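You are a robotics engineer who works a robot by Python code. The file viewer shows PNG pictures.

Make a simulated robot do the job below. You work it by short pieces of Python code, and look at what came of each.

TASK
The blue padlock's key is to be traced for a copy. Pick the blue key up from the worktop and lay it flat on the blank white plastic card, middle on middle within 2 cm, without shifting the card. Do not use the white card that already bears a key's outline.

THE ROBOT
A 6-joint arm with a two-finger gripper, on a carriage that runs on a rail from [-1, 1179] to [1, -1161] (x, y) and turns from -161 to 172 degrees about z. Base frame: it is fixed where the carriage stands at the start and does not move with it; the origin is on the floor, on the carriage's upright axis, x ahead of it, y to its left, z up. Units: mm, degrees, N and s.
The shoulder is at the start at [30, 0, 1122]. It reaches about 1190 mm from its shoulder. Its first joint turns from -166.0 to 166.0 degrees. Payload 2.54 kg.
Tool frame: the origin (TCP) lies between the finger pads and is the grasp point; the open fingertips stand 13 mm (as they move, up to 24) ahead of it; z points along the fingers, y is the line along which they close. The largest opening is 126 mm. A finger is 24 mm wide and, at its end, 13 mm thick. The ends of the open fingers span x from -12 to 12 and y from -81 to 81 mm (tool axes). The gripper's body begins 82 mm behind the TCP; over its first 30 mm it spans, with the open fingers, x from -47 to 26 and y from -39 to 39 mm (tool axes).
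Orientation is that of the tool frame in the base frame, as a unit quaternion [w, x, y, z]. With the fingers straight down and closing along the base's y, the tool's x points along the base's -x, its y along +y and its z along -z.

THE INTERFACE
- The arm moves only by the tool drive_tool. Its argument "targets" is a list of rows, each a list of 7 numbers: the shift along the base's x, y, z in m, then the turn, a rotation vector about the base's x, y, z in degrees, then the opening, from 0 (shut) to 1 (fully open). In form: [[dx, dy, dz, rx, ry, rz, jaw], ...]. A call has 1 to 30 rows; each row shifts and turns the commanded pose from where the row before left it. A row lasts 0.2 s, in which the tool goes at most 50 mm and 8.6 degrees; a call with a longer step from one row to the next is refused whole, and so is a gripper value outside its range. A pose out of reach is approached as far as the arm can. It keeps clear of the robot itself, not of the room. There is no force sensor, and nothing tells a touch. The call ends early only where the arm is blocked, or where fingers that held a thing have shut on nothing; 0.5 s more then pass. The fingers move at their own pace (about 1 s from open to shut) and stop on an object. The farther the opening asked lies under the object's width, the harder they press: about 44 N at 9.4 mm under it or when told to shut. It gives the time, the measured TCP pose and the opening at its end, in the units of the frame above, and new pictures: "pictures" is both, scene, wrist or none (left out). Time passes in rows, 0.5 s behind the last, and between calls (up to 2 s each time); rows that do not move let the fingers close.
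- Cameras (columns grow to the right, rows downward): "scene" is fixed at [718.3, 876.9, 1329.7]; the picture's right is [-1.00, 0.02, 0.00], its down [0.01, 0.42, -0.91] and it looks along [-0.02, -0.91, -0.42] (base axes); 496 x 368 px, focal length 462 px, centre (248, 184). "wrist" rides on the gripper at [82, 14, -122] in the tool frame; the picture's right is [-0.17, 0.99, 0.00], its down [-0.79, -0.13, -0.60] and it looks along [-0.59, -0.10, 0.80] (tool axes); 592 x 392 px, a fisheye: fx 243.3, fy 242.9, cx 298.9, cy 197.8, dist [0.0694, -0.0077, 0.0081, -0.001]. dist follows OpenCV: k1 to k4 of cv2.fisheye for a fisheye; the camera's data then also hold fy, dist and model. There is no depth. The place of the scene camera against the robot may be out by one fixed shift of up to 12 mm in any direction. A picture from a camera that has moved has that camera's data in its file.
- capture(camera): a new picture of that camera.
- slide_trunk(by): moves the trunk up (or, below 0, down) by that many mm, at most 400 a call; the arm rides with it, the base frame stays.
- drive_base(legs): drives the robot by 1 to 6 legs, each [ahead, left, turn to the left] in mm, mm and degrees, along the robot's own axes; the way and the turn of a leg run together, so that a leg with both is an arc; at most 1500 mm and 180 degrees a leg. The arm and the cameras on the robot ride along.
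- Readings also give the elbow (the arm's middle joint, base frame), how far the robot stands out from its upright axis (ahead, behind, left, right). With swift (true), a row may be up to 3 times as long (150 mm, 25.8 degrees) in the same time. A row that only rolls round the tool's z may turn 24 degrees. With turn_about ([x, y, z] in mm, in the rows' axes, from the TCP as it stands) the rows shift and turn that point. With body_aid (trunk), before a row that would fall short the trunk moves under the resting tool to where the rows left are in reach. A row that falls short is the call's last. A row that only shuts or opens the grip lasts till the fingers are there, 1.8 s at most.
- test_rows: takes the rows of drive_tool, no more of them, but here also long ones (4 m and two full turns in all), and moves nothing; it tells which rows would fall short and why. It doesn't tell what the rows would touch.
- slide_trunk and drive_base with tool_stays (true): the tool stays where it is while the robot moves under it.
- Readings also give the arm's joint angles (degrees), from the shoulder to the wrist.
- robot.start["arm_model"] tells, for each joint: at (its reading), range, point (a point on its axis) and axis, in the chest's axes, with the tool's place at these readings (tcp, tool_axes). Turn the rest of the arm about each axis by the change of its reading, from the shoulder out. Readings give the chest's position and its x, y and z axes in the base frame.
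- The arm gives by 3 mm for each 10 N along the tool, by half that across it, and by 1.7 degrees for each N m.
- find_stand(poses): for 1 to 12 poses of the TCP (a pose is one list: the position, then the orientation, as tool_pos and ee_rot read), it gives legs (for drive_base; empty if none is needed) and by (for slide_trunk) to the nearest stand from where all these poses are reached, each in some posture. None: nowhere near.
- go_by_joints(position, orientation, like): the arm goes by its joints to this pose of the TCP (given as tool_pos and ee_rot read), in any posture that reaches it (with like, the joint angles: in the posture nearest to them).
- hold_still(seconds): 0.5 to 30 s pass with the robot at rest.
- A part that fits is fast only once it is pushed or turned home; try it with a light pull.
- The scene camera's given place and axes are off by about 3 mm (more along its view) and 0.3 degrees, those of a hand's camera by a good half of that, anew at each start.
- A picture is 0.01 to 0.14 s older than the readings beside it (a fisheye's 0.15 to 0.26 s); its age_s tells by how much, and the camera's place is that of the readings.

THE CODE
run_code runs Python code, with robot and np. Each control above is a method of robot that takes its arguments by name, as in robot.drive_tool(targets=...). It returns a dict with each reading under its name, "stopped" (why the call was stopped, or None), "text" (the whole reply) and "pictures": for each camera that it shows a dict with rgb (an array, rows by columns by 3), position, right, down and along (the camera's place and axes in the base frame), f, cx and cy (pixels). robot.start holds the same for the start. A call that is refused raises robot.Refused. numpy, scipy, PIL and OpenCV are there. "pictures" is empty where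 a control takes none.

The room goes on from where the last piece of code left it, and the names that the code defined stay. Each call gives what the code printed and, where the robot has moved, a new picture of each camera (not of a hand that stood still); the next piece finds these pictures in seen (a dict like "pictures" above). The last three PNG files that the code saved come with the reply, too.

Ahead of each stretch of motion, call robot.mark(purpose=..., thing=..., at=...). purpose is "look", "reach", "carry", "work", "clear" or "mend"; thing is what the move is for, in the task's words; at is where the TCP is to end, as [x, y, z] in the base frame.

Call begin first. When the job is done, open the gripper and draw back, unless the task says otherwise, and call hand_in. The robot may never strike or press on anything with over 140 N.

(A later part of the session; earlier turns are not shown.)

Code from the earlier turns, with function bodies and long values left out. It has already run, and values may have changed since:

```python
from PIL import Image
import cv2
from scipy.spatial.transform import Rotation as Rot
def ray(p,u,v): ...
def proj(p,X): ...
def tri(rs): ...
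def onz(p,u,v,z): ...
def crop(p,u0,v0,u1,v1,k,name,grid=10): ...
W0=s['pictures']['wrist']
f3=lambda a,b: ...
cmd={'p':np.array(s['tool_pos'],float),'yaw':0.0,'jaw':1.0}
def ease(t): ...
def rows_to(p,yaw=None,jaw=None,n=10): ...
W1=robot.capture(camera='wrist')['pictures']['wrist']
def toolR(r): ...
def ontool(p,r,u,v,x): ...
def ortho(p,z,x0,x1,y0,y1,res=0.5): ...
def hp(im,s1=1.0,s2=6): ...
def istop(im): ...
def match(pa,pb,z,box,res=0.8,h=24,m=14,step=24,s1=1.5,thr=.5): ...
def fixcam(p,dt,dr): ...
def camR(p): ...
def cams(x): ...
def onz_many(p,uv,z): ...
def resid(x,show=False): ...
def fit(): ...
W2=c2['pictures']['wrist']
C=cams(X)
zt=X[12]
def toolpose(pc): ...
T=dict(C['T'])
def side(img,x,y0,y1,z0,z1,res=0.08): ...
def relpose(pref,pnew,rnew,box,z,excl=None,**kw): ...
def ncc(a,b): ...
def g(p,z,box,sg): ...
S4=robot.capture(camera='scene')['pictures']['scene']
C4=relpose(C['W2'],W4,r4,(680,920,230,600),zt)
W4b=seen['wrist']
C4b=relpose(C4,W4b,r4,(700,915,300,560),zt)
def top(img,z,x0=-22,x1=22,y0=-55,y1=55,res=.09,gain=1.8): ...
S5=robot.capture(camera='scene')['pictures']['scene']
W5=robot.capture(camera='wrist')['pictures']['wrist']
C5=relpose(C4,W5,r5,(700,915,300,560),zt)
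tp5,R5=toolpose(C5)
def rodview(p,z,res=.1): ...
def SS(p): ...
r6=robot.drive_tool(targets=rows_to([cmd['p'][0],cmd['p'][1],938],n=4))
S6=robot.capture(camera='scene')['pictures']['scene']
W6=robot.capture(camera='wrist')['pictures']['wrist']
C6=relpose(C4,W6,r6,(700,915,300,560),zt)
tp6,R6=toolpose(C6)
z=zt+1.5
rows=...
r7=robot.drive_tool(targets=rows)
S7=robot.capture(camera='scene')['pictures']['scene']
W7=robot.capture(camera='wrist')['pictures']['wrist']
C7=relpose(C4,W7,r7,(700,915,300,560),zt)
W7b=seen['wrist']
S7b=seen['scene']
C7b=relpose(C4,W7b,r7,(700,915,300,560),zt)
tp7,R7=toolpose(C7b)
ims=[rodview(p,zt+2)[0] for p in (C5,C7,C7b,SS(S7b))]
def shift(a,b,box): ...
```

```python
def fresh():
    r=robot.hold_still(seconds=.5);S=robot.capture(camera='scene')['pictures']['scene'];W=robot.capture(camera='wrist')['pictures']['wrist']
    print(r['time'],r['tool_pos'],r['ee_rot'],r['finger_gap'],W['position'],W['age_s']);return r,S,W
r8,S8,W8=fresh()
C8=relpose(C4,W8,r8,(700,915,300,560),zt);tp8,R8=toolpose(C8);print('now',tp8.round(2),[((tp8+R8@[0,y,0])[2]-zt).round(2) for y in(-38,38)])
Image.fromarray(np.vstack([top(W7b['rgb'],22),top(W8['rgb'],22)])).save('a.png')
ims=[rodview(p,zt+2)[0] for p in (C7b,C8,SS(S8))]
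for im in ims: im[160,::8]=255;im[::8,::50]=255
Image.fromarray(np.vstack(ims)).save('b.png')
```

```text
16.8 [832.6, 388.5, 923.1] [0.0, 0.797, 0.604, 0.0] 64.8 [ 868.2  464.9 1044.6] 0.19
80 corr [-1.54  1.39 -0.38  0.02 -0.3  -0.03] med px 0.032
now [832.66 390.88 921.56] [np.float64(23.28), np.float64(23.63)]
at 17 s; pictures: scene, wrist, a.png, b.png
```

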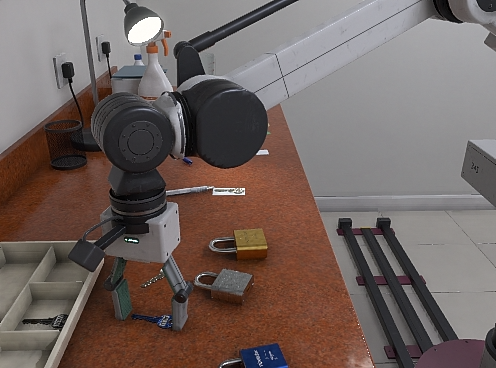

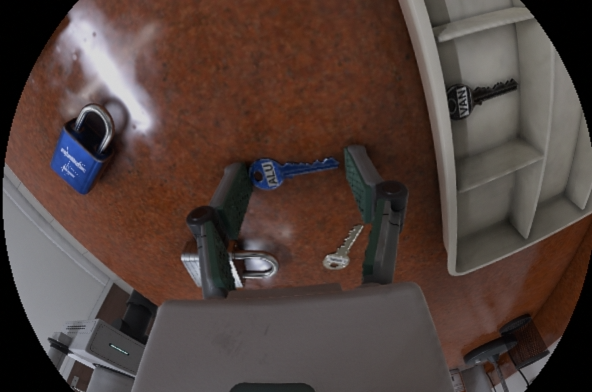

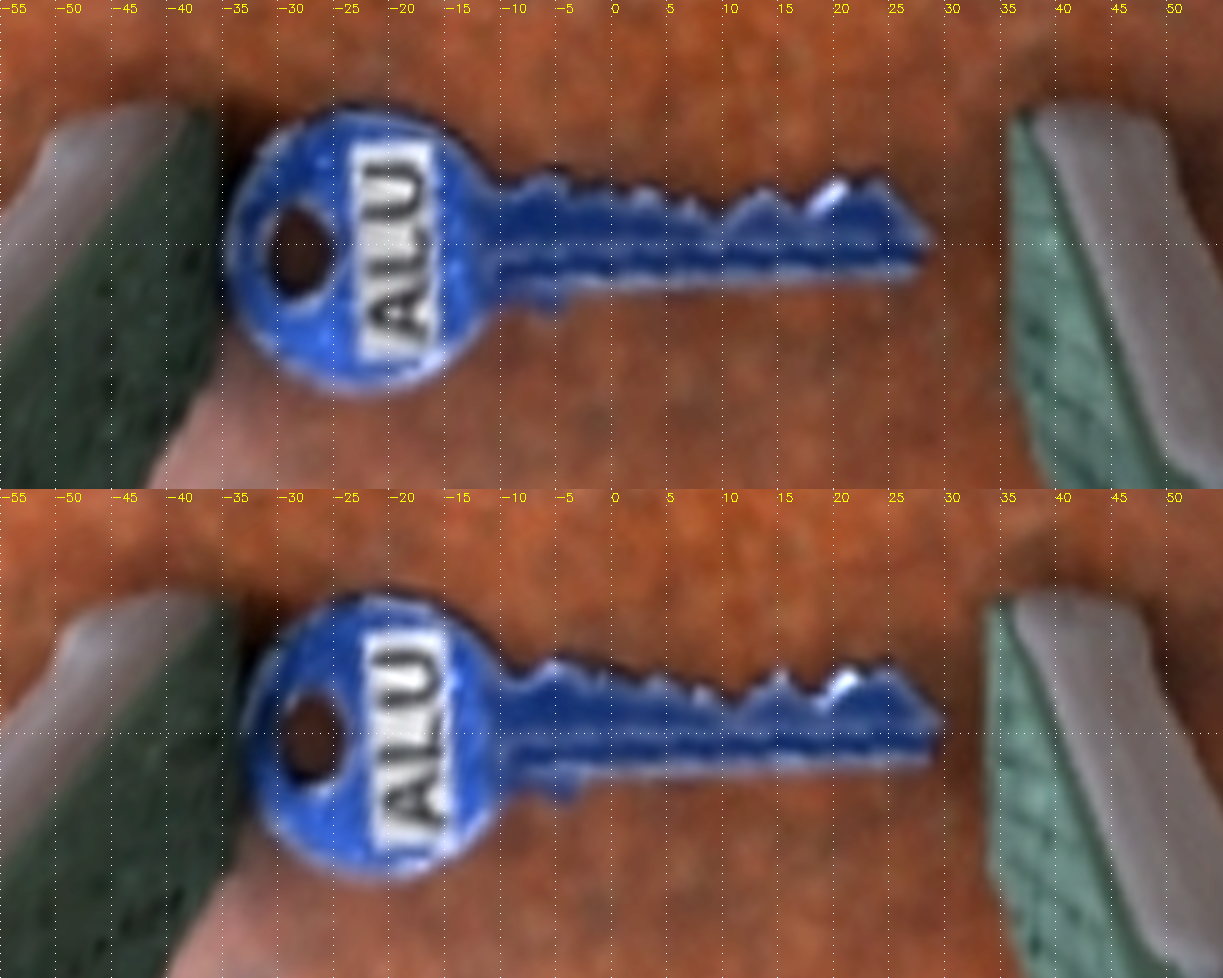

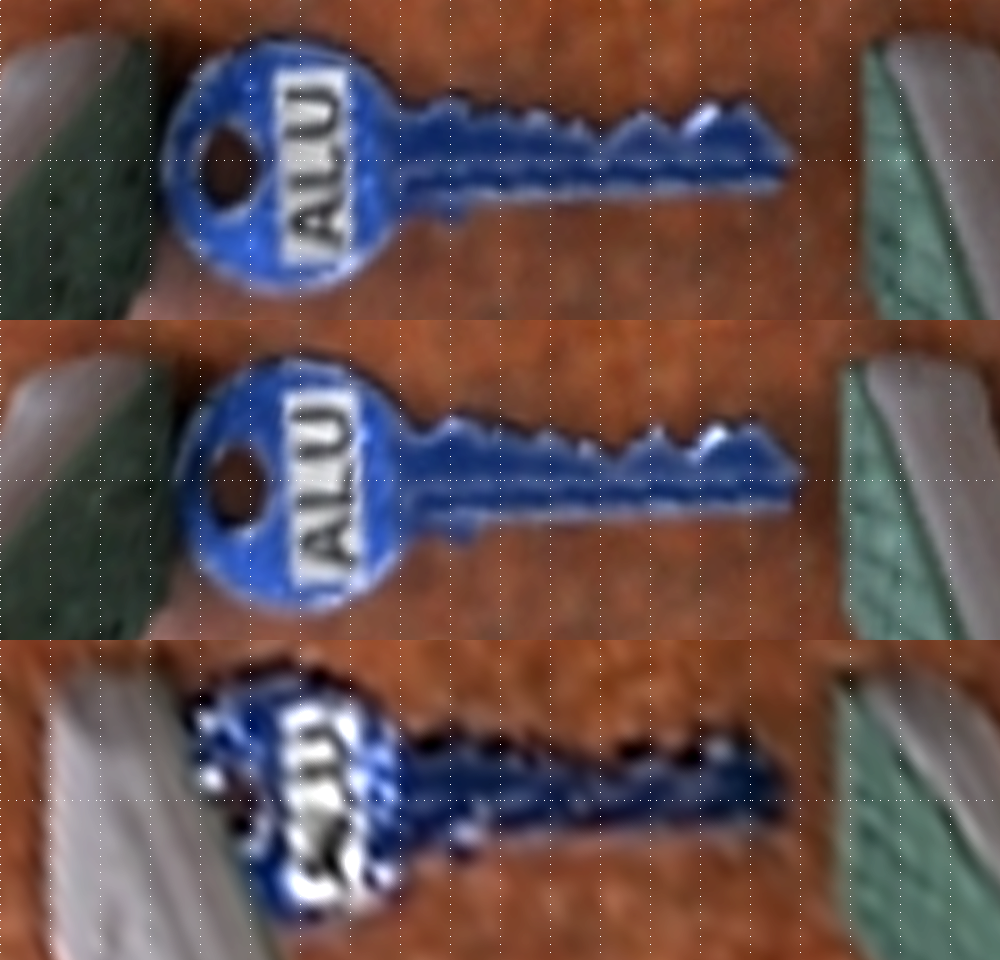

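```python
robot.mark(purpose='mend',thing='blue key',at=[833,391,922])
rows=[[0,0,-.0007,0,0,0,.492],[0,0,0,0,0,0,.492],[0,0,0,0,0,0,.492]]
cmd['p']=cmd['p']+np.array(rows)[:,:3].sum(0)*1000;cmd['jaw']=.492
r9=robot.drive_tool(targets=rows);print(r9['text'][:170],r9['stopped'])
S9=robot.capture(camera='scene')['pictures']['scene'];W9=robot.capture(camera='wrist')['pictures']['wrist']
C9=relpose(C4,W9,r9,(700,915,300,560),zt);tp9,R9=toolpose(C9);print('now',tp9.round(2),[((tp9+R9@[0,y,0])[2]-zt).round(2) for y in(-36,36)])
Image.fromarray(np.vstack([top(W8['rgb'],22),top(W9['rgb'],22)])).save('a.png')
```

```text
time: 17.8
tool_pos: [832.3, 388.5, 923.3]
ee_rot: [0.0, 0.797, 0.604, 0.0]
finger_gap: 60.8
joint angles: [-25.8, 65.5, 0.0, 111.1, 0.0, 90.0, 131.5]
elbow: [397.4, 180. None
78 corr [-1.46  1.37 -0.42  0.03 -0.25 -0.04] med px 0.035
now [832.4  390.87 921.82] [np.float64(23.57), np.float64(23.87)]
at 18 s; pictures: scene, wrist, a.png
```

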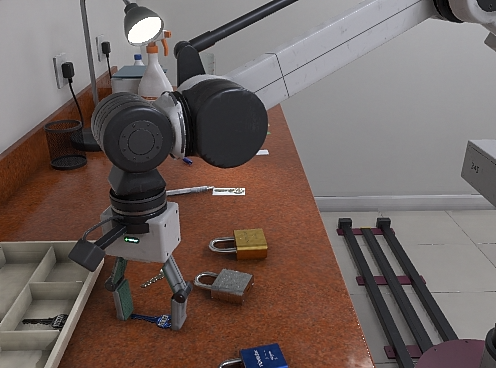

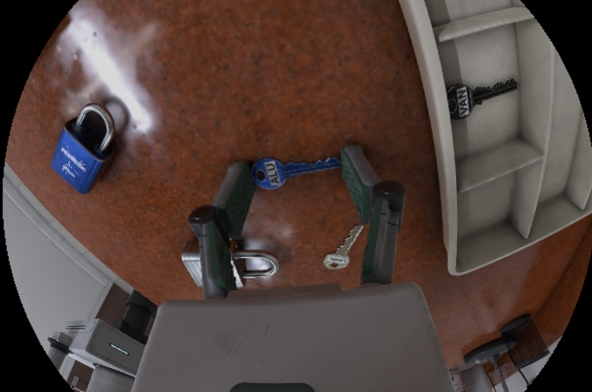

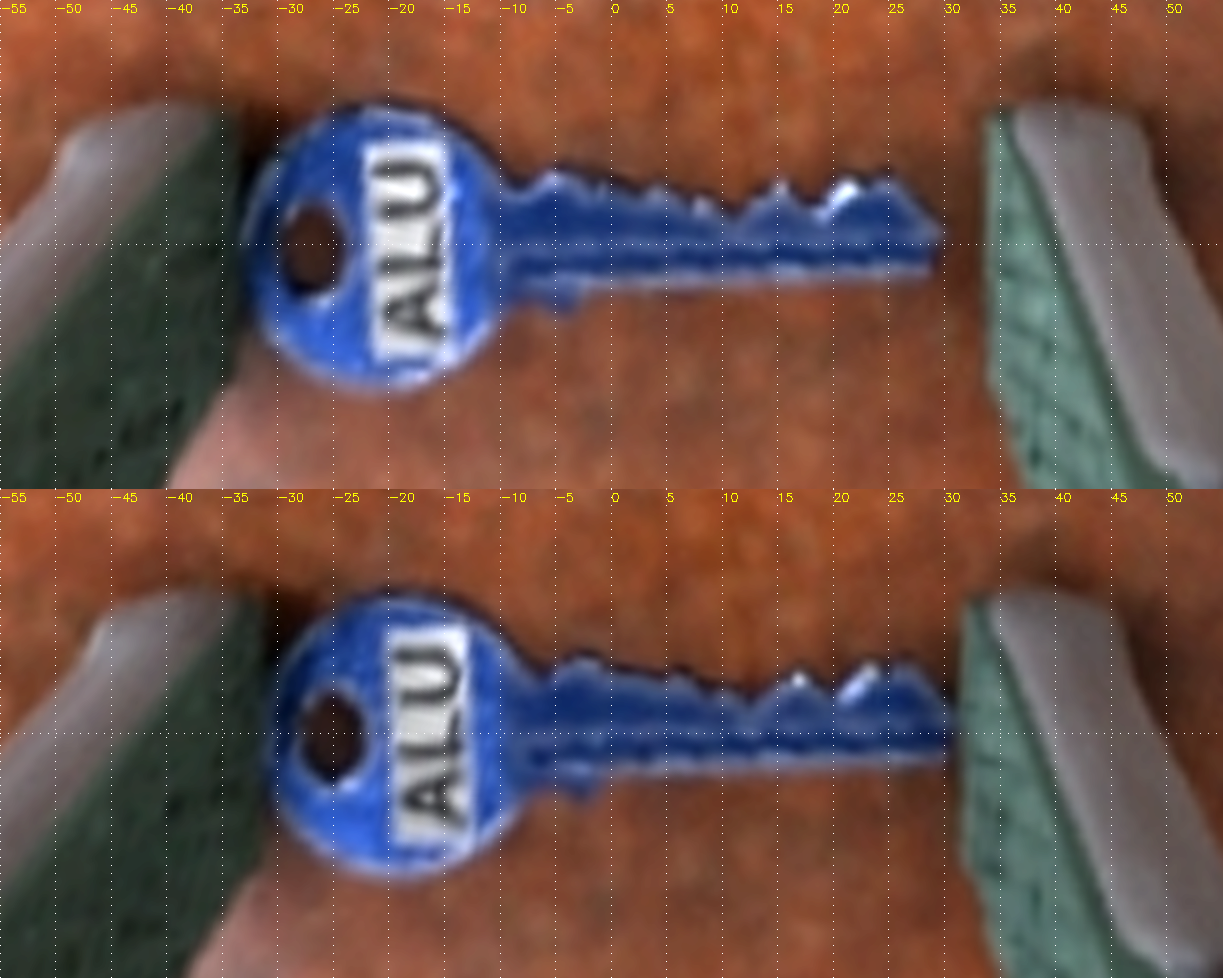

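```python
robot.mark(purpose='carry',thing='blue key',at=[833,391,937])
r10=robot.drive_tool(targets=rows_to([cmd['p'][0],cmd['p'][1],936],n=5));print(r10['text'][:170],r10['stopped'])
S10=robot.capture(camera='scene')['pictures']['scene'];W10=robot.capture(camera='wrist')['pictures']['wrist']
Image.fromarray(np.vstack([top(W9['rgb'],22),top(W10['rgb'],22)])).save('a.png')
crop(S10,100,255,200,335,11,'b.png')
```

```text
time: 19.2
tool_pos: [833.4, 389.0, 936.9]
ee_rot: [0.0, 0.797, 0.604, 0.0]
finger_gap: 60.8
joint angles: [-25.8, 64.8, 0.0, 109.7, 0.0, 90.0, 131.5]
elbow: [392.9, 177. None
at 19 s; pictures: scene, wrist, a.png, b.png
```

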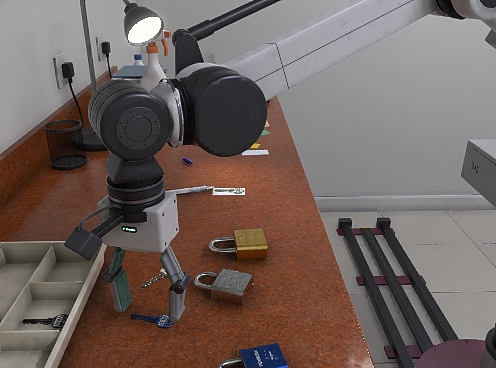

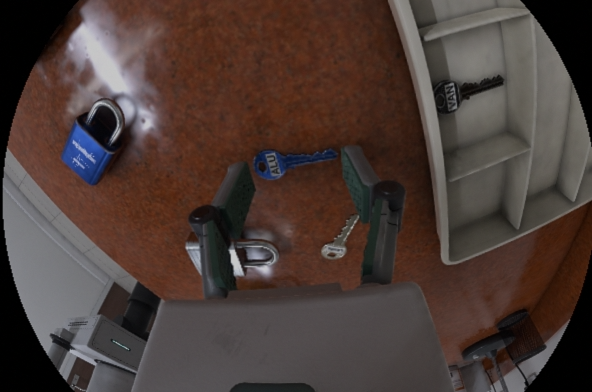

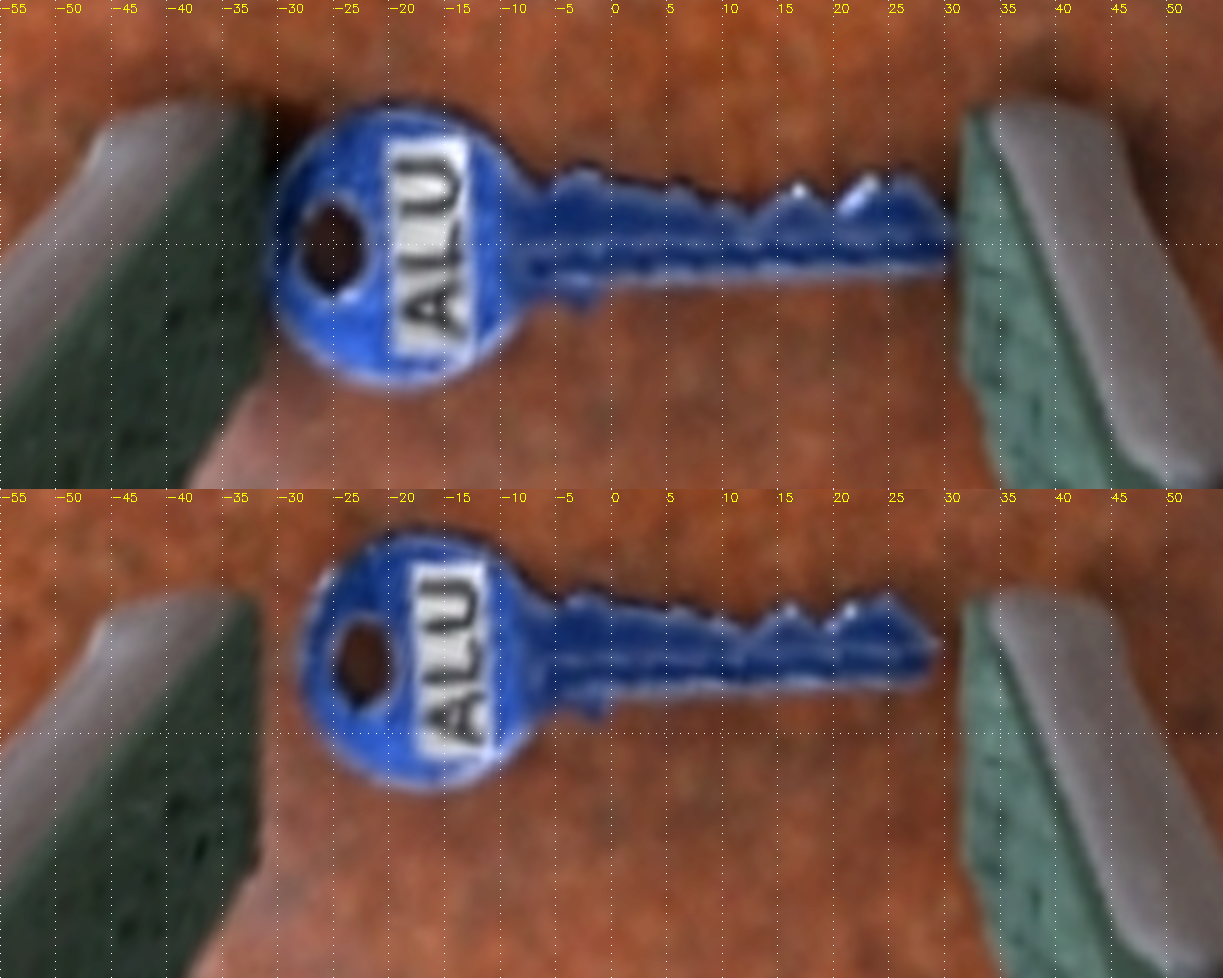

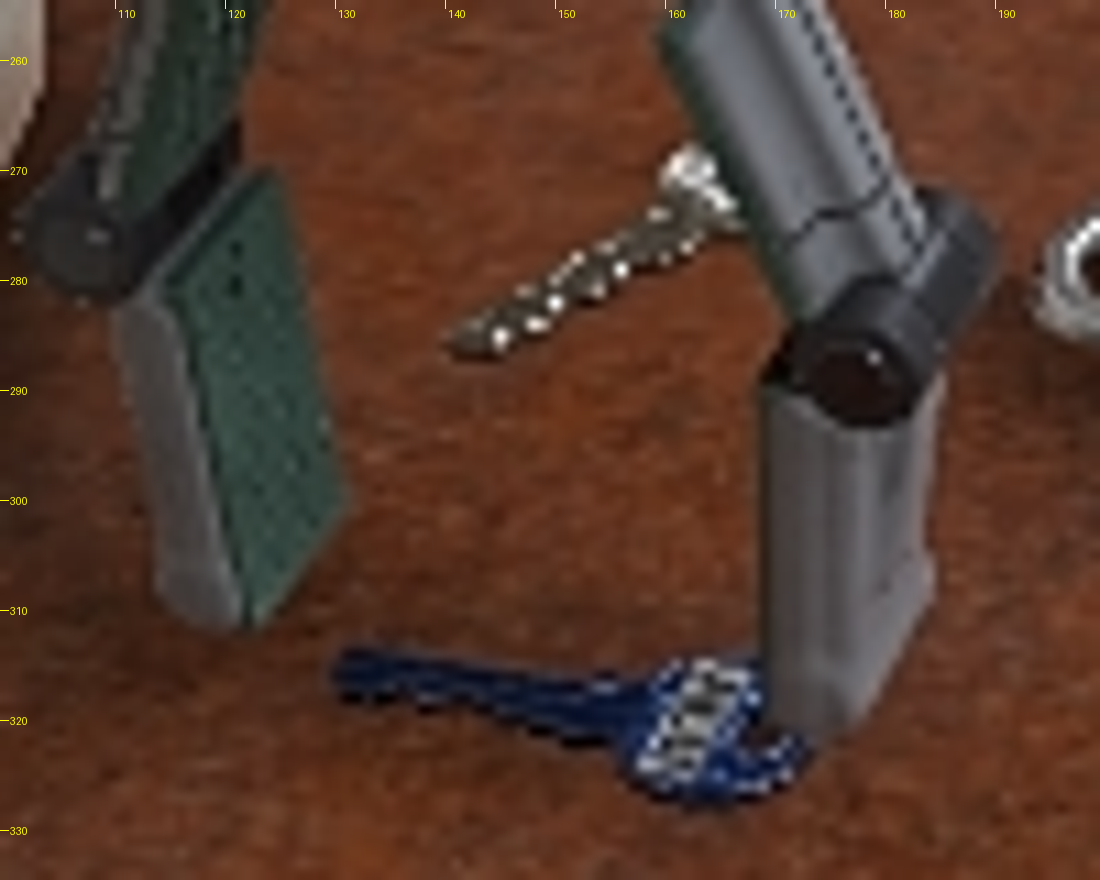

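```python
def fshift(a,b):
    out=[]
    for sgn in(-1,1):
        A=side(a['rgb'],11.85,-60,60,-12,18,res=.05).astype(np.float32);B=side(b['rgb'],11.85,-60,60,-12,18,res=.05).astype(np.float32)
        f=lambda I:cv2.GaussianBlur(np.median((I[...,0]/(I.sum(2)+1))[450:600],axis=0)[None].astype(np.float32),(0,0),2)
        A=f(A);B=f(B);c=int((sgn*43+60)/.05)
        m=cv2.matchTemplate(B[:,c-220:c+220],A[:,c-100:c+100],cv2.TM_CCOEFF_NORMED)[0];out.append(sgn*(m.argmax()-120)*.05)
    return np.round(out,2),round(sum(out),2)
for n,w in(('5 .472',W5),('6 .472',W6),('9 .492',W9),('8 .524',W8),('7 .555',W7b),('4 .56',W4b)):print(n,fshift(W10,w))
C10=relpose(C4,W10,r10,(700,915,300,560),zt);tp10,R10=toolpose(C10);print('now',tp10.round(2))
for n,q in(('8',S8),('9',S9),('10',S10)):print(n,shift(S4,q,(118,228,165,258)))
ims=[rodview(p,zt+1.7)[0] for p in (C8,C9,C10,C6)]
for im in ims: im[160,::8]=255;im[::8,::50]=255
Image.fromarray(np.vstack(ims)).save('b.png')
```

```text
5 .472 (array([-0.95, -1.15]), np.float64(-2.1))
6 .472 (array([-1.6, -1.6]), np.float64(-3.2))
9 .492 (array([0.15, 0.05]), np.float64(0.2))
8 .524 (array([2.3 , 2.05]), np.float64(4.35))
7 .555 (array([4.  , 4.15]), np.float64(8.15))
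4 .56 (array([4.3 , 4.45]), np.float64(8.75))
74 corr [-2.79  2.6  -1.32  0.09 -0.32  0.01] med px 0.036
now [833.37 390.91 935.18]
8 (np.float64(0.0), np.float64(-0.375), np.float32(0.963))
9 (np.float64(0.0), np.float64(-0.75), np.float32(0.97))
10 (np.float64(-2.5), np.float64(-11.375), np.float32(0.952))
at 19 s; pictures: b.png
```

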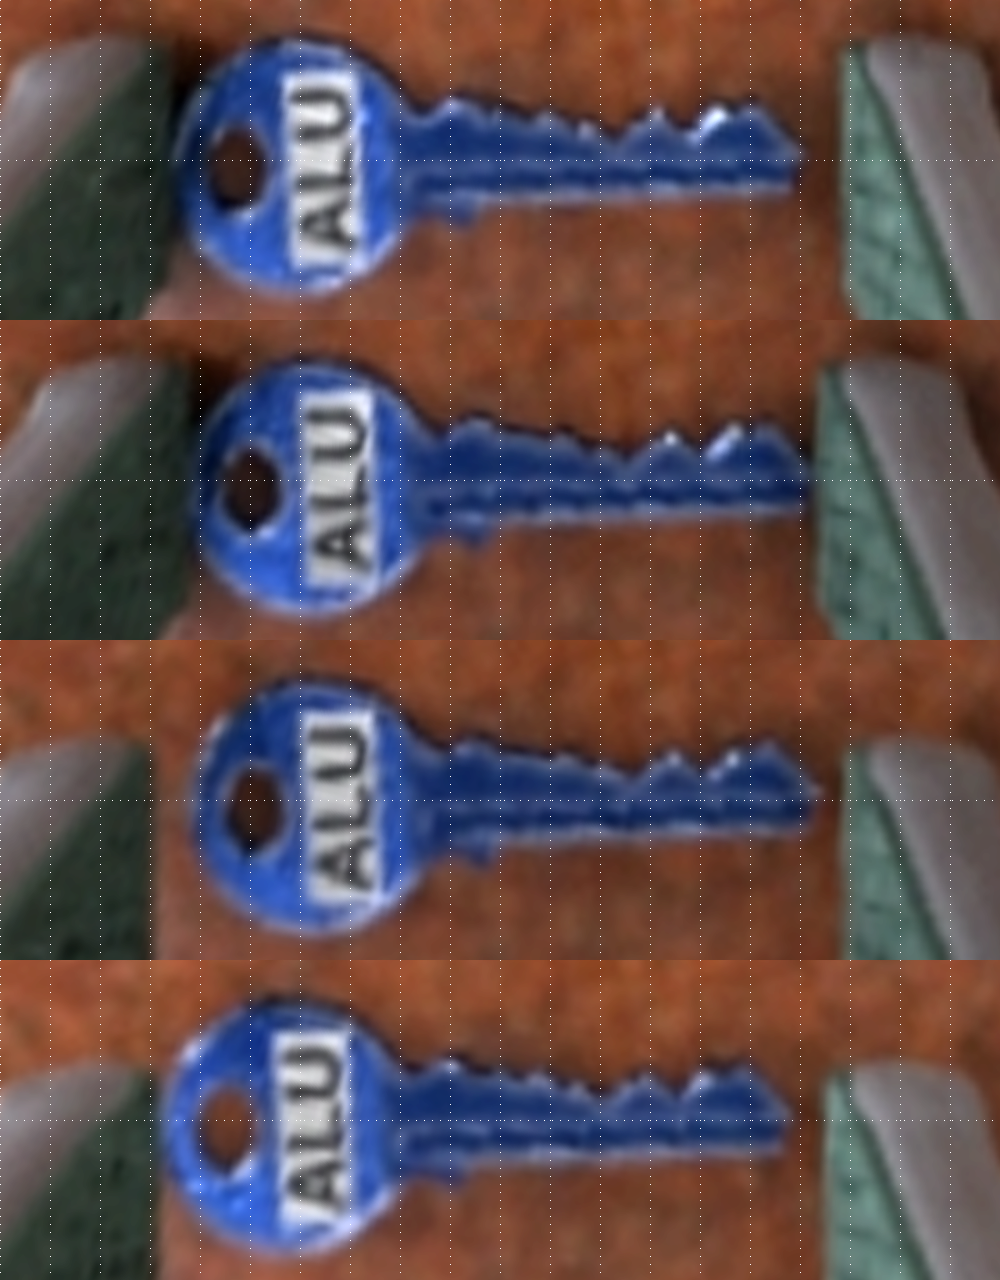

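```python
robot.mark(purpose='mend',thing='blue key',at=[833,391,921.8])
rows=[[0,0,-.004,0,0,0,.54],[0,0,-.006,0,0,0,.54],[0,0,-.005,0,0,0,.54],[0,0,-.003,0,0,0,.54],[0,0,0,0,0,0,.54],[0,0,0,0,0,0,.51],[0,0,0,0,0,0,.482],[0,0,0,0,0,0,.482],[0,0,0,0,0,0,.482]]
cmd['p']=cmd['p']+np.array(rows)[:,:3].sum(0)*1000;cmd['jaw']=.482
r11=robot.drive_tool(targets=rows);print(cmd,r11['text'][:170],r11['stopped'])
S11=robot.capture(camera='scene')['pictures']['scene'];W11=robot.capture(camera='wrist')['pictures']['wrist']
C11=relpose(C4,W11,r11,(700,915,300,560),zt);tp11,R11=toolpose(C11);print('now',tp11.round(2),[((tp11+R11@[0,y,0])[2]-zt).round(2) for y in(-36,36)],fshift(W10,W11))
Image.fromarray(np.vstack([top(W9['rgb'],22),top(W11['rgb'],22)])).save('a.png')
```

```text
{'p': array([833. , 390.9, 918. ]), 'yaw': -105.7, 'jaw': 0.482} time: 21.4
tool_pos: [832.4, 389.5, 923.4]
ee_rot: [-0.002, 0.797, 0.604, -0.002]
finger_gap: 59.9
joint angles: [-25.8, 65.8, 0.0, 110.8, 0.2, 90.3, 131.5]
elbow: [396.1 None
72 corr [-2.75  3.06 -0.29  0.02 -0.23  0.08] med px 0.031
now [832.34 391.54 922.3 ] [np.float64(24.23), np.float64(24.18)] (array([-0.5, -0.3]), np.float64(-0.8))
at 21 s; pictures: scene, wrist, a.png
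```

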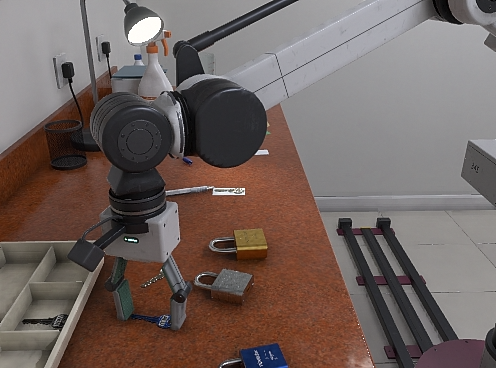

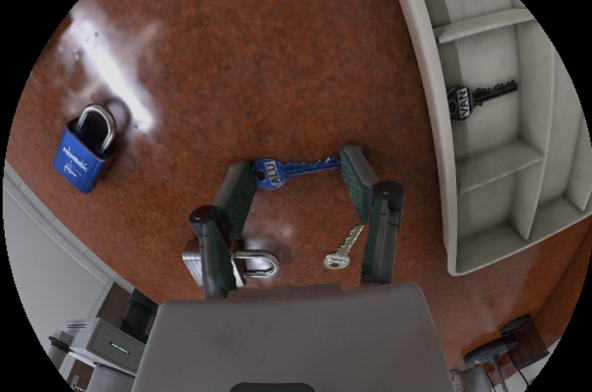

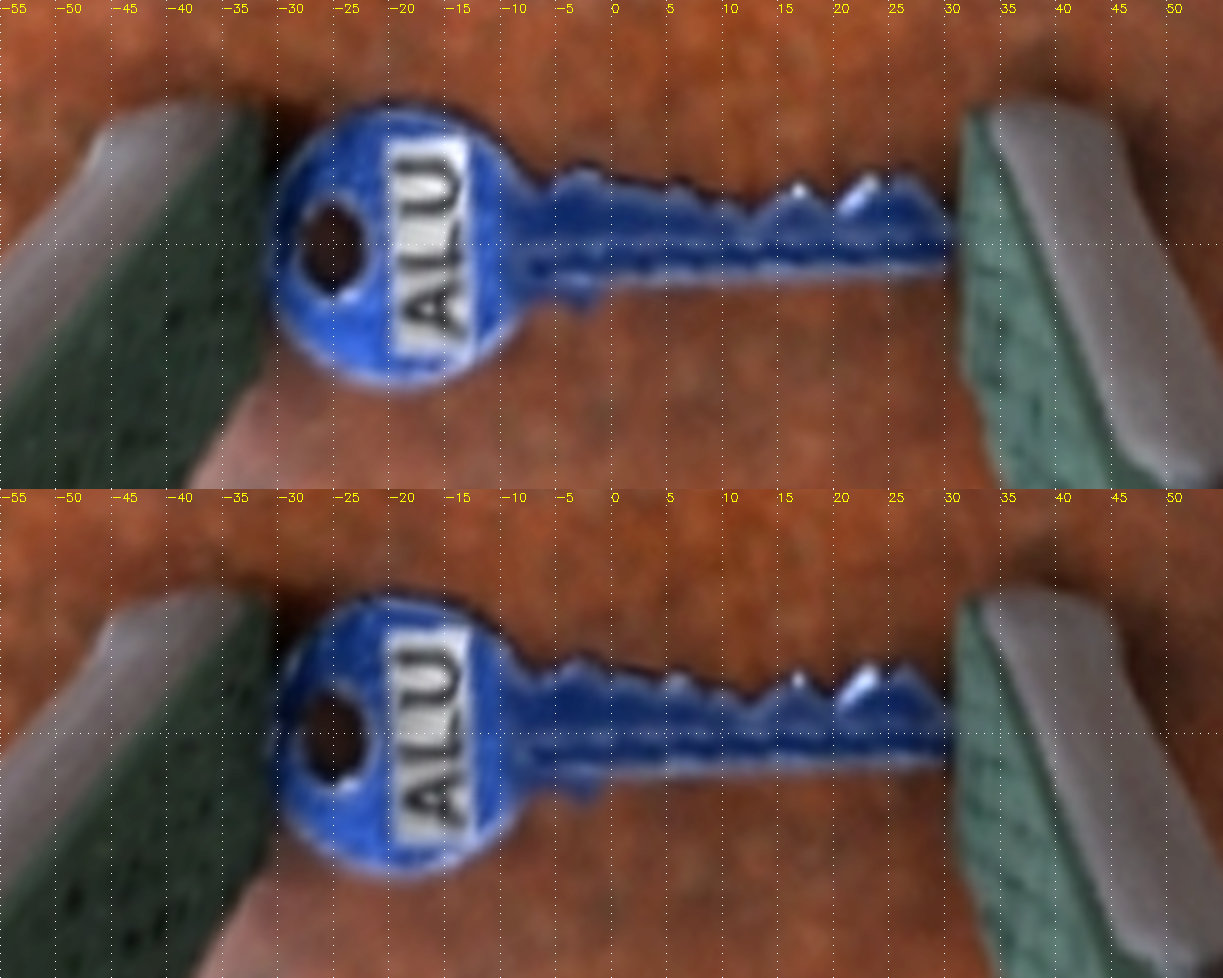

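```python
robot.mark(purpose='carry',thing='blue key',at=[833,391,935])
r12=robot.drive_tool(targets=rows_to([cmd['p'][0],cmd['p'][1],934],n=5));print(r12['text'][:170],r12['stopped'])
S12=robot.capture(camera='scene')['pictures']['scene'];W12=robot.capture(camera='wrist')['pictures']['wrist']
print(fshift(W10,W12))
Image.fromarray(np.vstack([top(W11['rgb'],22),top(W12['rgb'],22)])).save('a.png')
crop(S12,100,255,200,335,11,'b.png')
```

```text
time: 22.8
tool_pos: [833.0, 389.5, 936.3]
ee_rot: [0.0, 0.797, 0.604, 0.0]
finger_gap: 59.3
joint angles: [-25.9, 64.7, 0.0, 110.0, 0.0, 90.0, 131.6]
elbow: [390.8, 178. None
(array([-0.75, -0.75]), np.float64(-1.5))
at 23 s; pictures: scene, wrist, a.png, b.png
```

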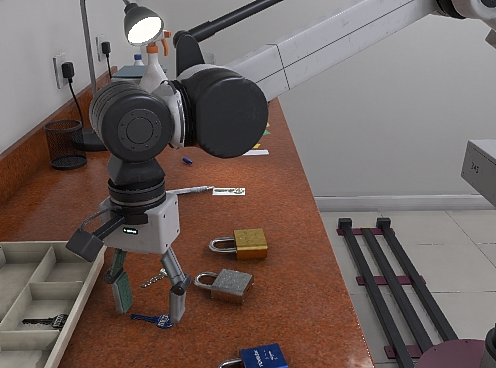

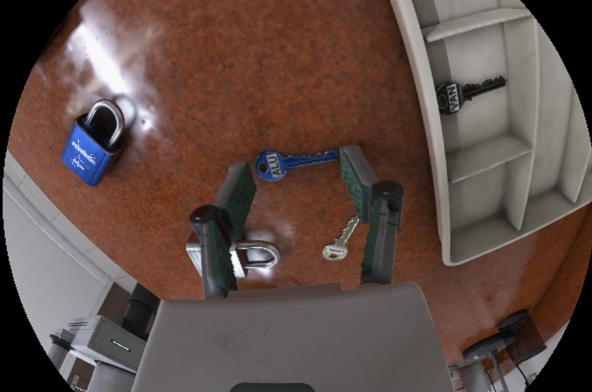

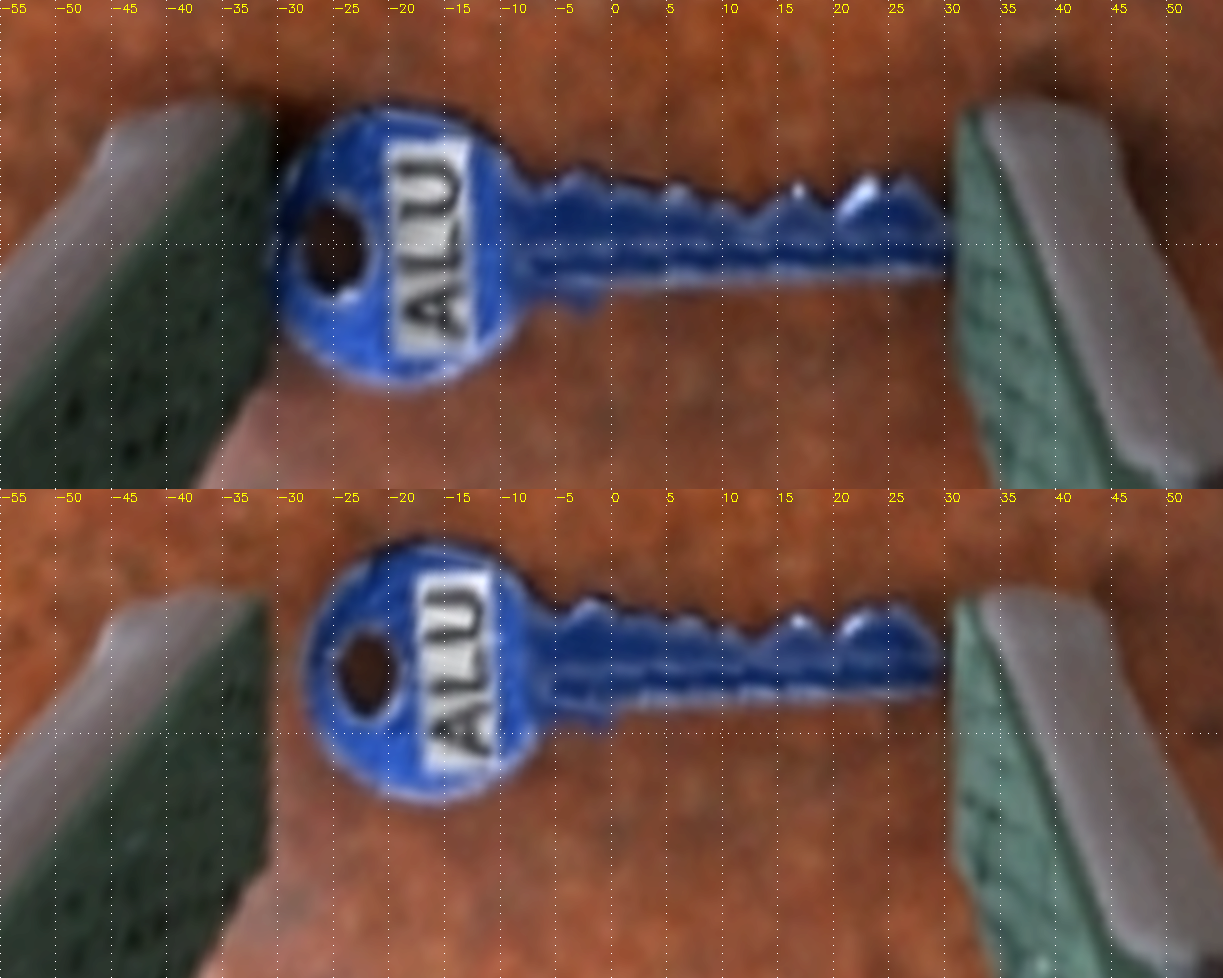

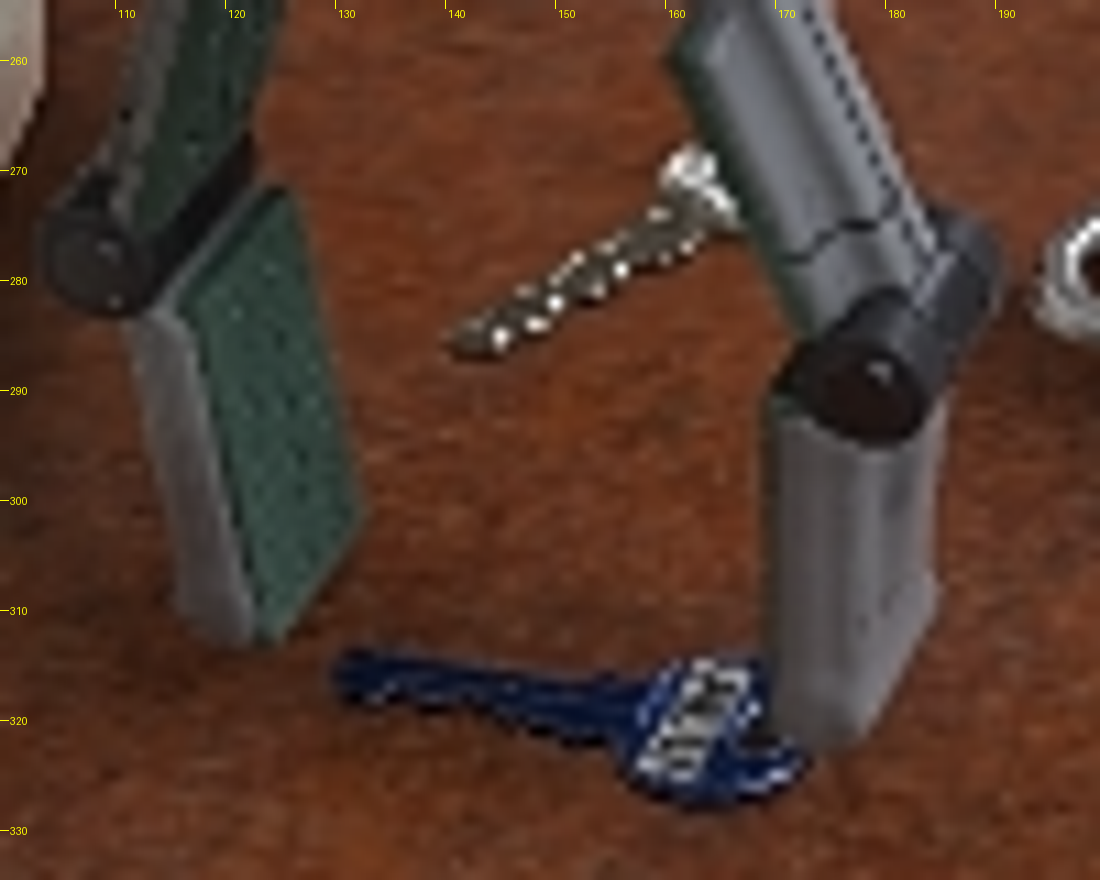

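```python
def ecc(a,b,box):
    u0,v0,u1,v1=box
    A=a['rgb'].astype(np.float32).mean(2);B=b['rgb'].astype(np.float32).mean(2)
    Wm=np.array([[1,0,u0],[0,1,v0]],np.float32)
    try:
        c,Wm=cv2.findTransformECC(A[v0:v1,u0:u1].copy(),B,Wm,cv2.MOTION_TRANSLATION,(3,100,1e-6),None,3);return (Wm[:,2]-[u0,v0]).round(2)
    except Exception as e:return None
for n,Sx,Wx,t_,R_ in(('8',S8,W8,tp8,R8),('9',S9,W9,tp9,R9),('11',S11,W11,tp11,R11),('5',S5,W5,tp5,R5)):
    P=lambda t,R:proj(C['S'],[t+R@[26,0,-100],t+R@[15,-42,-30]])
    print(n,'body',ecc(S9,Sx,(118,228,165,258)),'pred',(P(t_,R_)-P(tp9,R9))[0].round(2),'cam',Wx['position'],'rot',Rot.from_matrix(R9.T@R_).as_rotvec(degrees=True).round(2))
# finger side view, stacked in the finger's own frame
yc,Rr=23.3,111.4;zc=23.77-Rr
def fview(img,half,sg,x=11.85,res=.04):
    th=np.arcsin((half-yc)/Rr)-np.arcsin((39.7-yc)/Rr)
    ys=np.arange(34,58,res);zs=np.arange(6,28,res);Z,Y=np.meshgrid(zs,ys,indexing='ij')
    dy=Y-yc;dz=Z-zc;Y2=yc+dy*np.cos(th)+dz*np.sin(th);Z2=zc-dy*np.sin(th)+dz*np.cos(th)
    uv=proj(T,np.stack([np.full(Z.size,x),sg*Y2.ravel(),Z2.ravel()],1)).astype(np.float32)
    return cv2.remap(img,uv[:,0].reshape(Z.shape),uv[:,1].reshape(Z.shape),cv2.INTER_LANCZOS4).astype(np.float32)
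L=[(W1,20.2),(W2,20.2),(W4b,35.85),(W6,29.9),(W10,31.5),(W12,30.75),(W8,33.65),(W7b,35.55)]
out=[]
for sg in(-1,1):
    row=[]
    for sub in([(W0,71.1)],L[:2],L[2:]):
        m=np.mean([fview(w['rgb'],h,sg) for w,h in sub],0);m=m/np.percentile(m,99.5)*255
        m=np.clip(m,0,255).astype(np.uint8);m[::50,::6]=255;m[::6,::50]=255;row.append(m)
    out.append(np.hstack(row))
Image.fromarray(np.vstack(out)).save('a.png')
crop(S12,105,285,195,335,14,'b.png')
Image.fromarray(np.vstack([ortho(p,zt,520,700,100,600,0.4) for p in (C['W0'],C['S'])])).save('c.png')
```

```text
8 body [-0.2   0.27] pred [-0.17  0.21] cam [ 868.2  464.9 1044.6] rot [-0.03  0.   -0.  ]
9 body [ 0.01 -0.03] pred [0. 0.] cam [ 867.9  464.9 1044.9] rot [-0.  0.  0.]
11 body [-0.62 -0.08] pred [-0.53 -0.01] cam [ 869.7  463.9 1045.1] rot [ 0.28 -0.07 -0.05]
5 body [-1.12 -0.66] pred [-0.74 -0.57] cam [ 869.7  465.  1046.1] rot [ 0.25 -0.04 -0.03]
at 23 s; pictures: a.png, b.png, c.png
```

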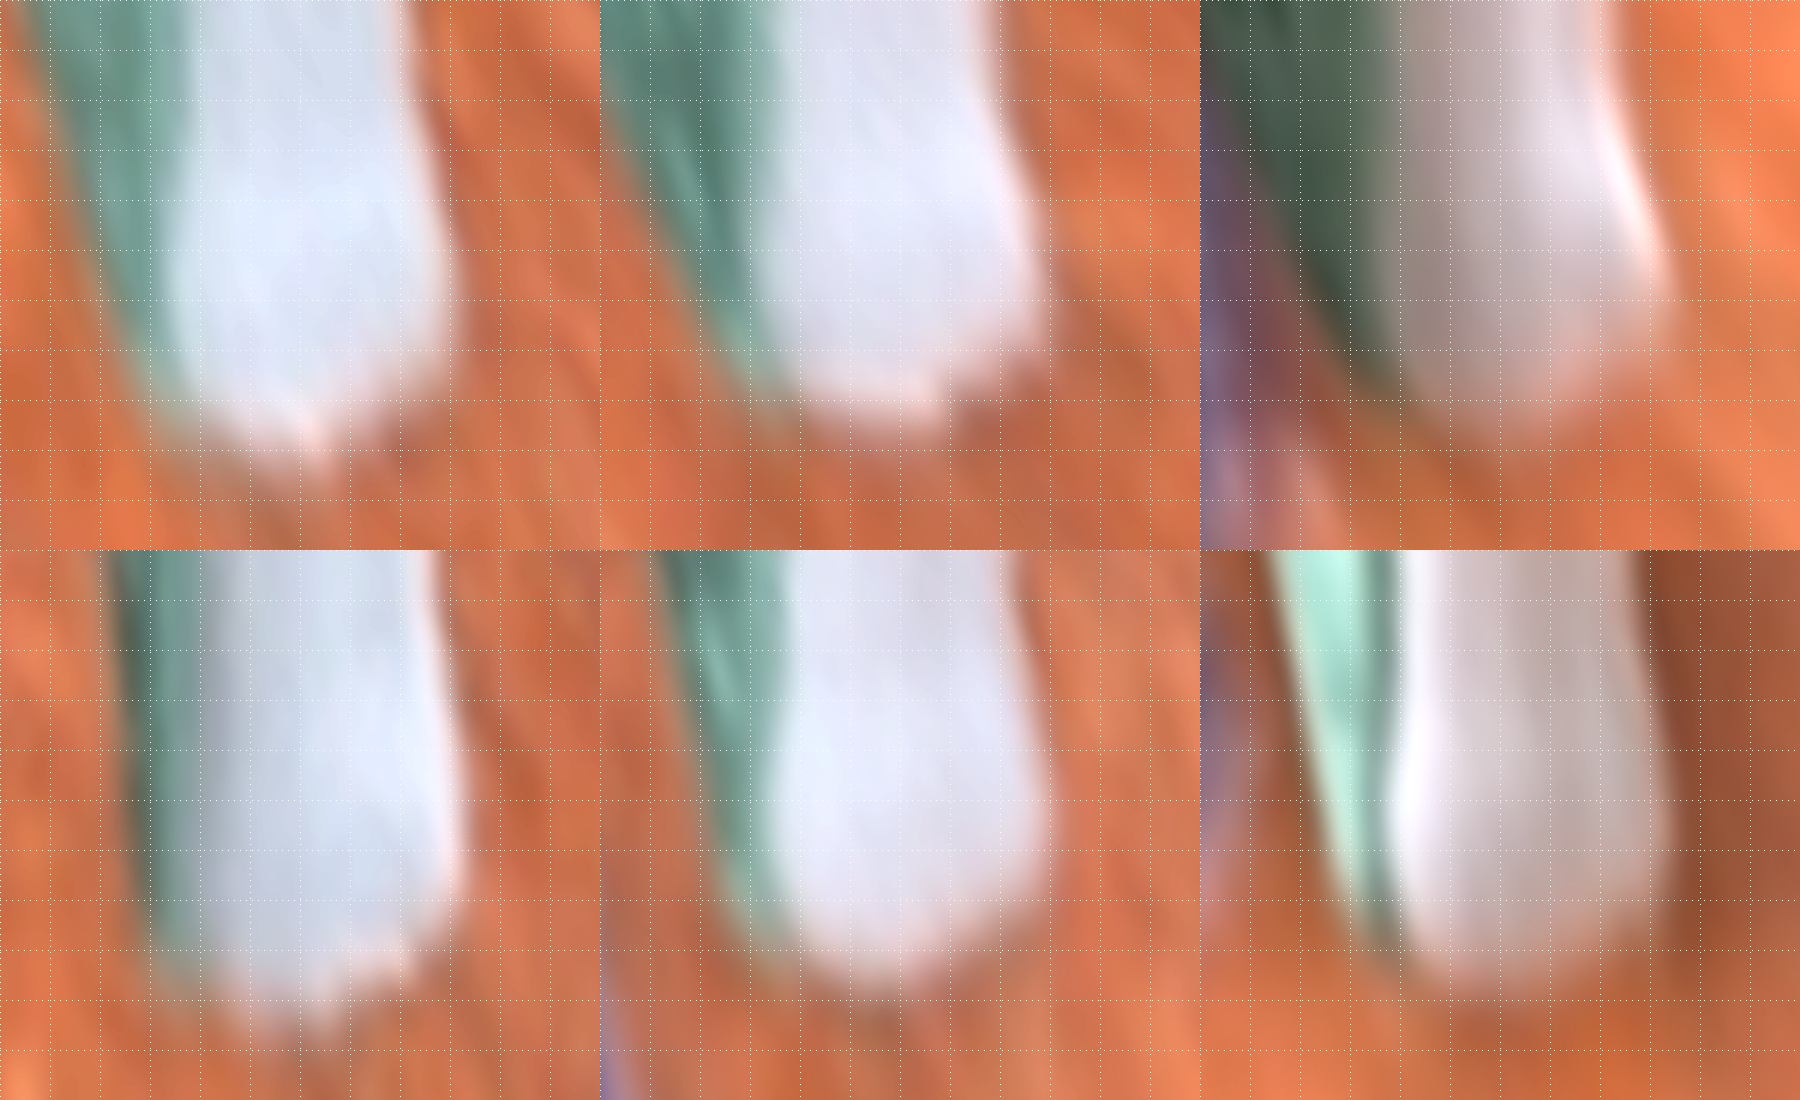

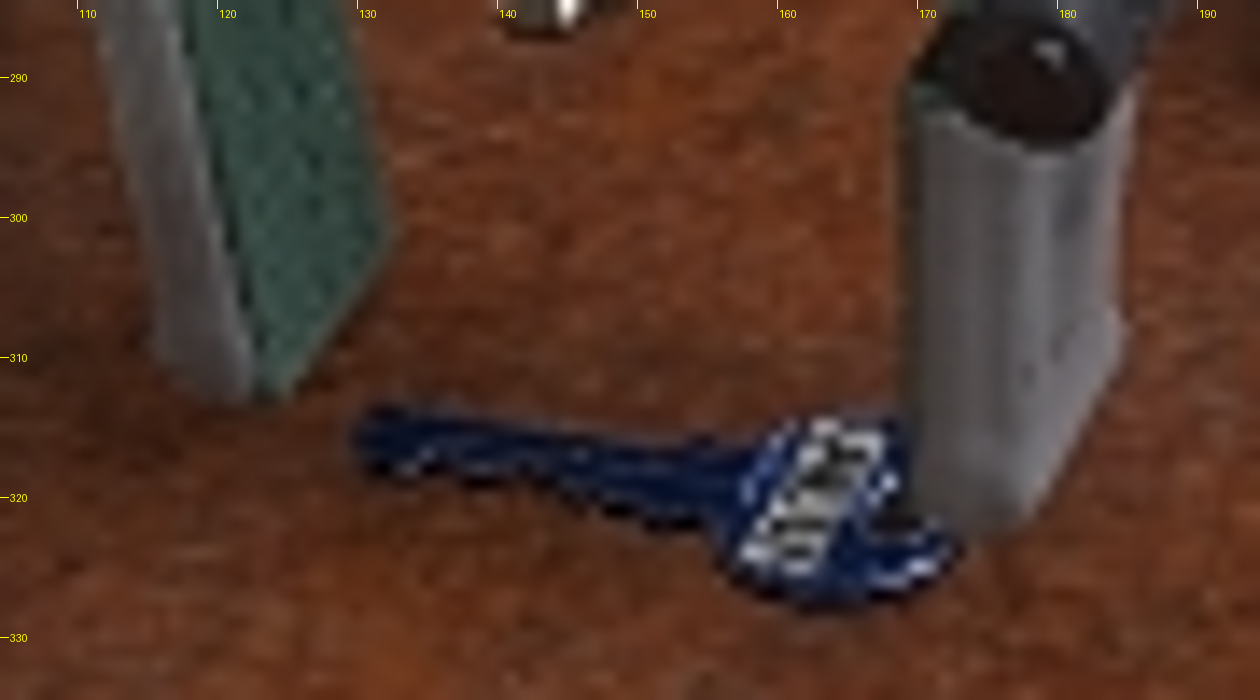

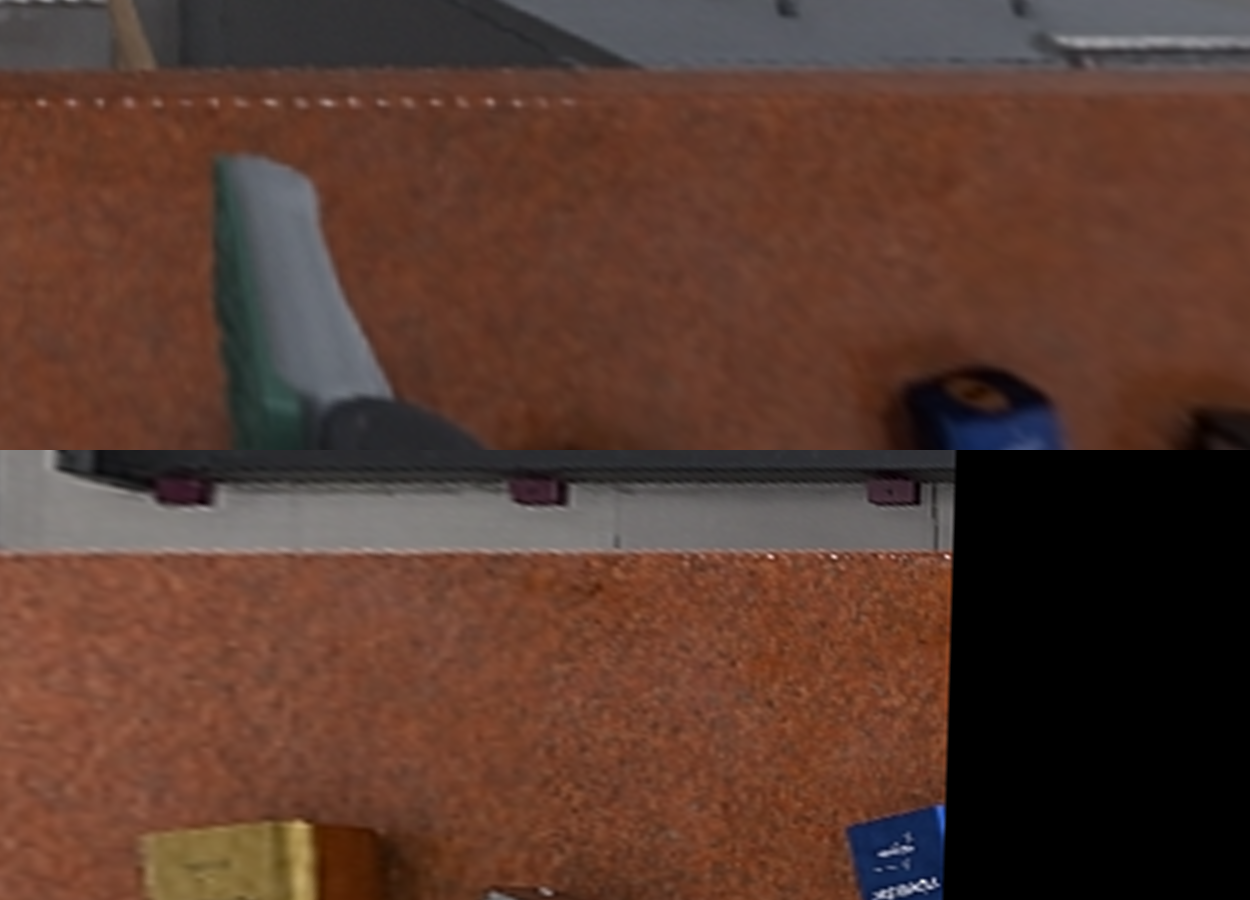

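```python
C12=relpose(C4,W12,r12,(700,915,300,560),zt);tp12,R12=toolpose(C12);print('now',tp12.round(2))
def keypose(p,cx,cy,z,half=50,res=.2):
    box=(cx-half,cx+half,cy-half,cy+half);im=ortho(p,z,*box,res).astype(float)
    m=((im[...,2]>im[...,0]*.95)&(im[...,2]>im[...,1]*1.25)).astype(np.uint8)
    m=cv2.morphologyEx(m,cv2.MORPH_OPEN,np.ones((3,3),np.uint8))
    m=cv2.morphologyEx(m,cv2.MORPH_CLOSE,np.ones((9,9),np.uint8))
    c=max(cv2.findContours(m,cv2.RETR_EXTERNAL,cv2.CHAIN_APPROX_NONE)[0],key=cv2.contourArea)
    f=np.zeros_like(m);cv2.drawContours(f,[c],0,1,-1);d=cv2.distanceTransform(f,cv2.DIST_L2,5)
    o=np.array([box[0],box[2]]);h=np.array(np.unravel_index(d.argmax(),d.shape))*res+o
    P=c[:,0,::-1]*res+o;t=P[np.linalg.norm(P-h,axis=1).argmax()];com=np.argwhere(f).mean(0)*res+o
    print('head',h.round(1),'r',round(d.max()*res,1),'tip',t.round(1),'area centre',com.round(1),'dir',np.degrees(np.arctan2(*(t-h)[::-1])).round(1));return h,t
h,t=keypose(C12,832,391,zt+1.7)
ims=[np.clip(ortho(p,zt,530,900,280,540,0.5)*1.3,0,255).astype(np.uint8) for p in (C['W0'],C12,C['S'])]
for im in ims:
    for x in range(540,900,20): im[(x-530)*2,::8]=255;cv2.putText(im,str(x),(2,(x-530)*2),0,.4,(255,255,0))
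    for y in range(280,540,20): im[::8,(y-280)*2]=255;cv2.putText(im,str(y),((y-280)*2,12),0,.4,(255,255,0))
Image.fromarray(np.hstack(ims)).save('a.png')
print(robot.test_rows(targets=[[.005,0,0,0,0,90,.12],[0,0,-.014,0,0,0,.12],[-.26,.015,0,0,0,15.7,.12],[-.032,0,-.005,0,0,0,.3],[.02,0,.05,0,0,0,.17],[.08,-.63,0,0,0,0,.17],[0,0,-.045,0,0,0,.17]])['text'])
```

```text
79 corr [-2.45  0.79 -1.03  0.06 -0.34  0.05] med px 0.036
now [832.58 391.53 933.64]
head [814.6 396. ] r 12.1 tip [862.4 382.2] area centre [825.3 393.4] dir -16.1
every row is in reach
at 23 s; pictures: scene, wrist, a.png
```

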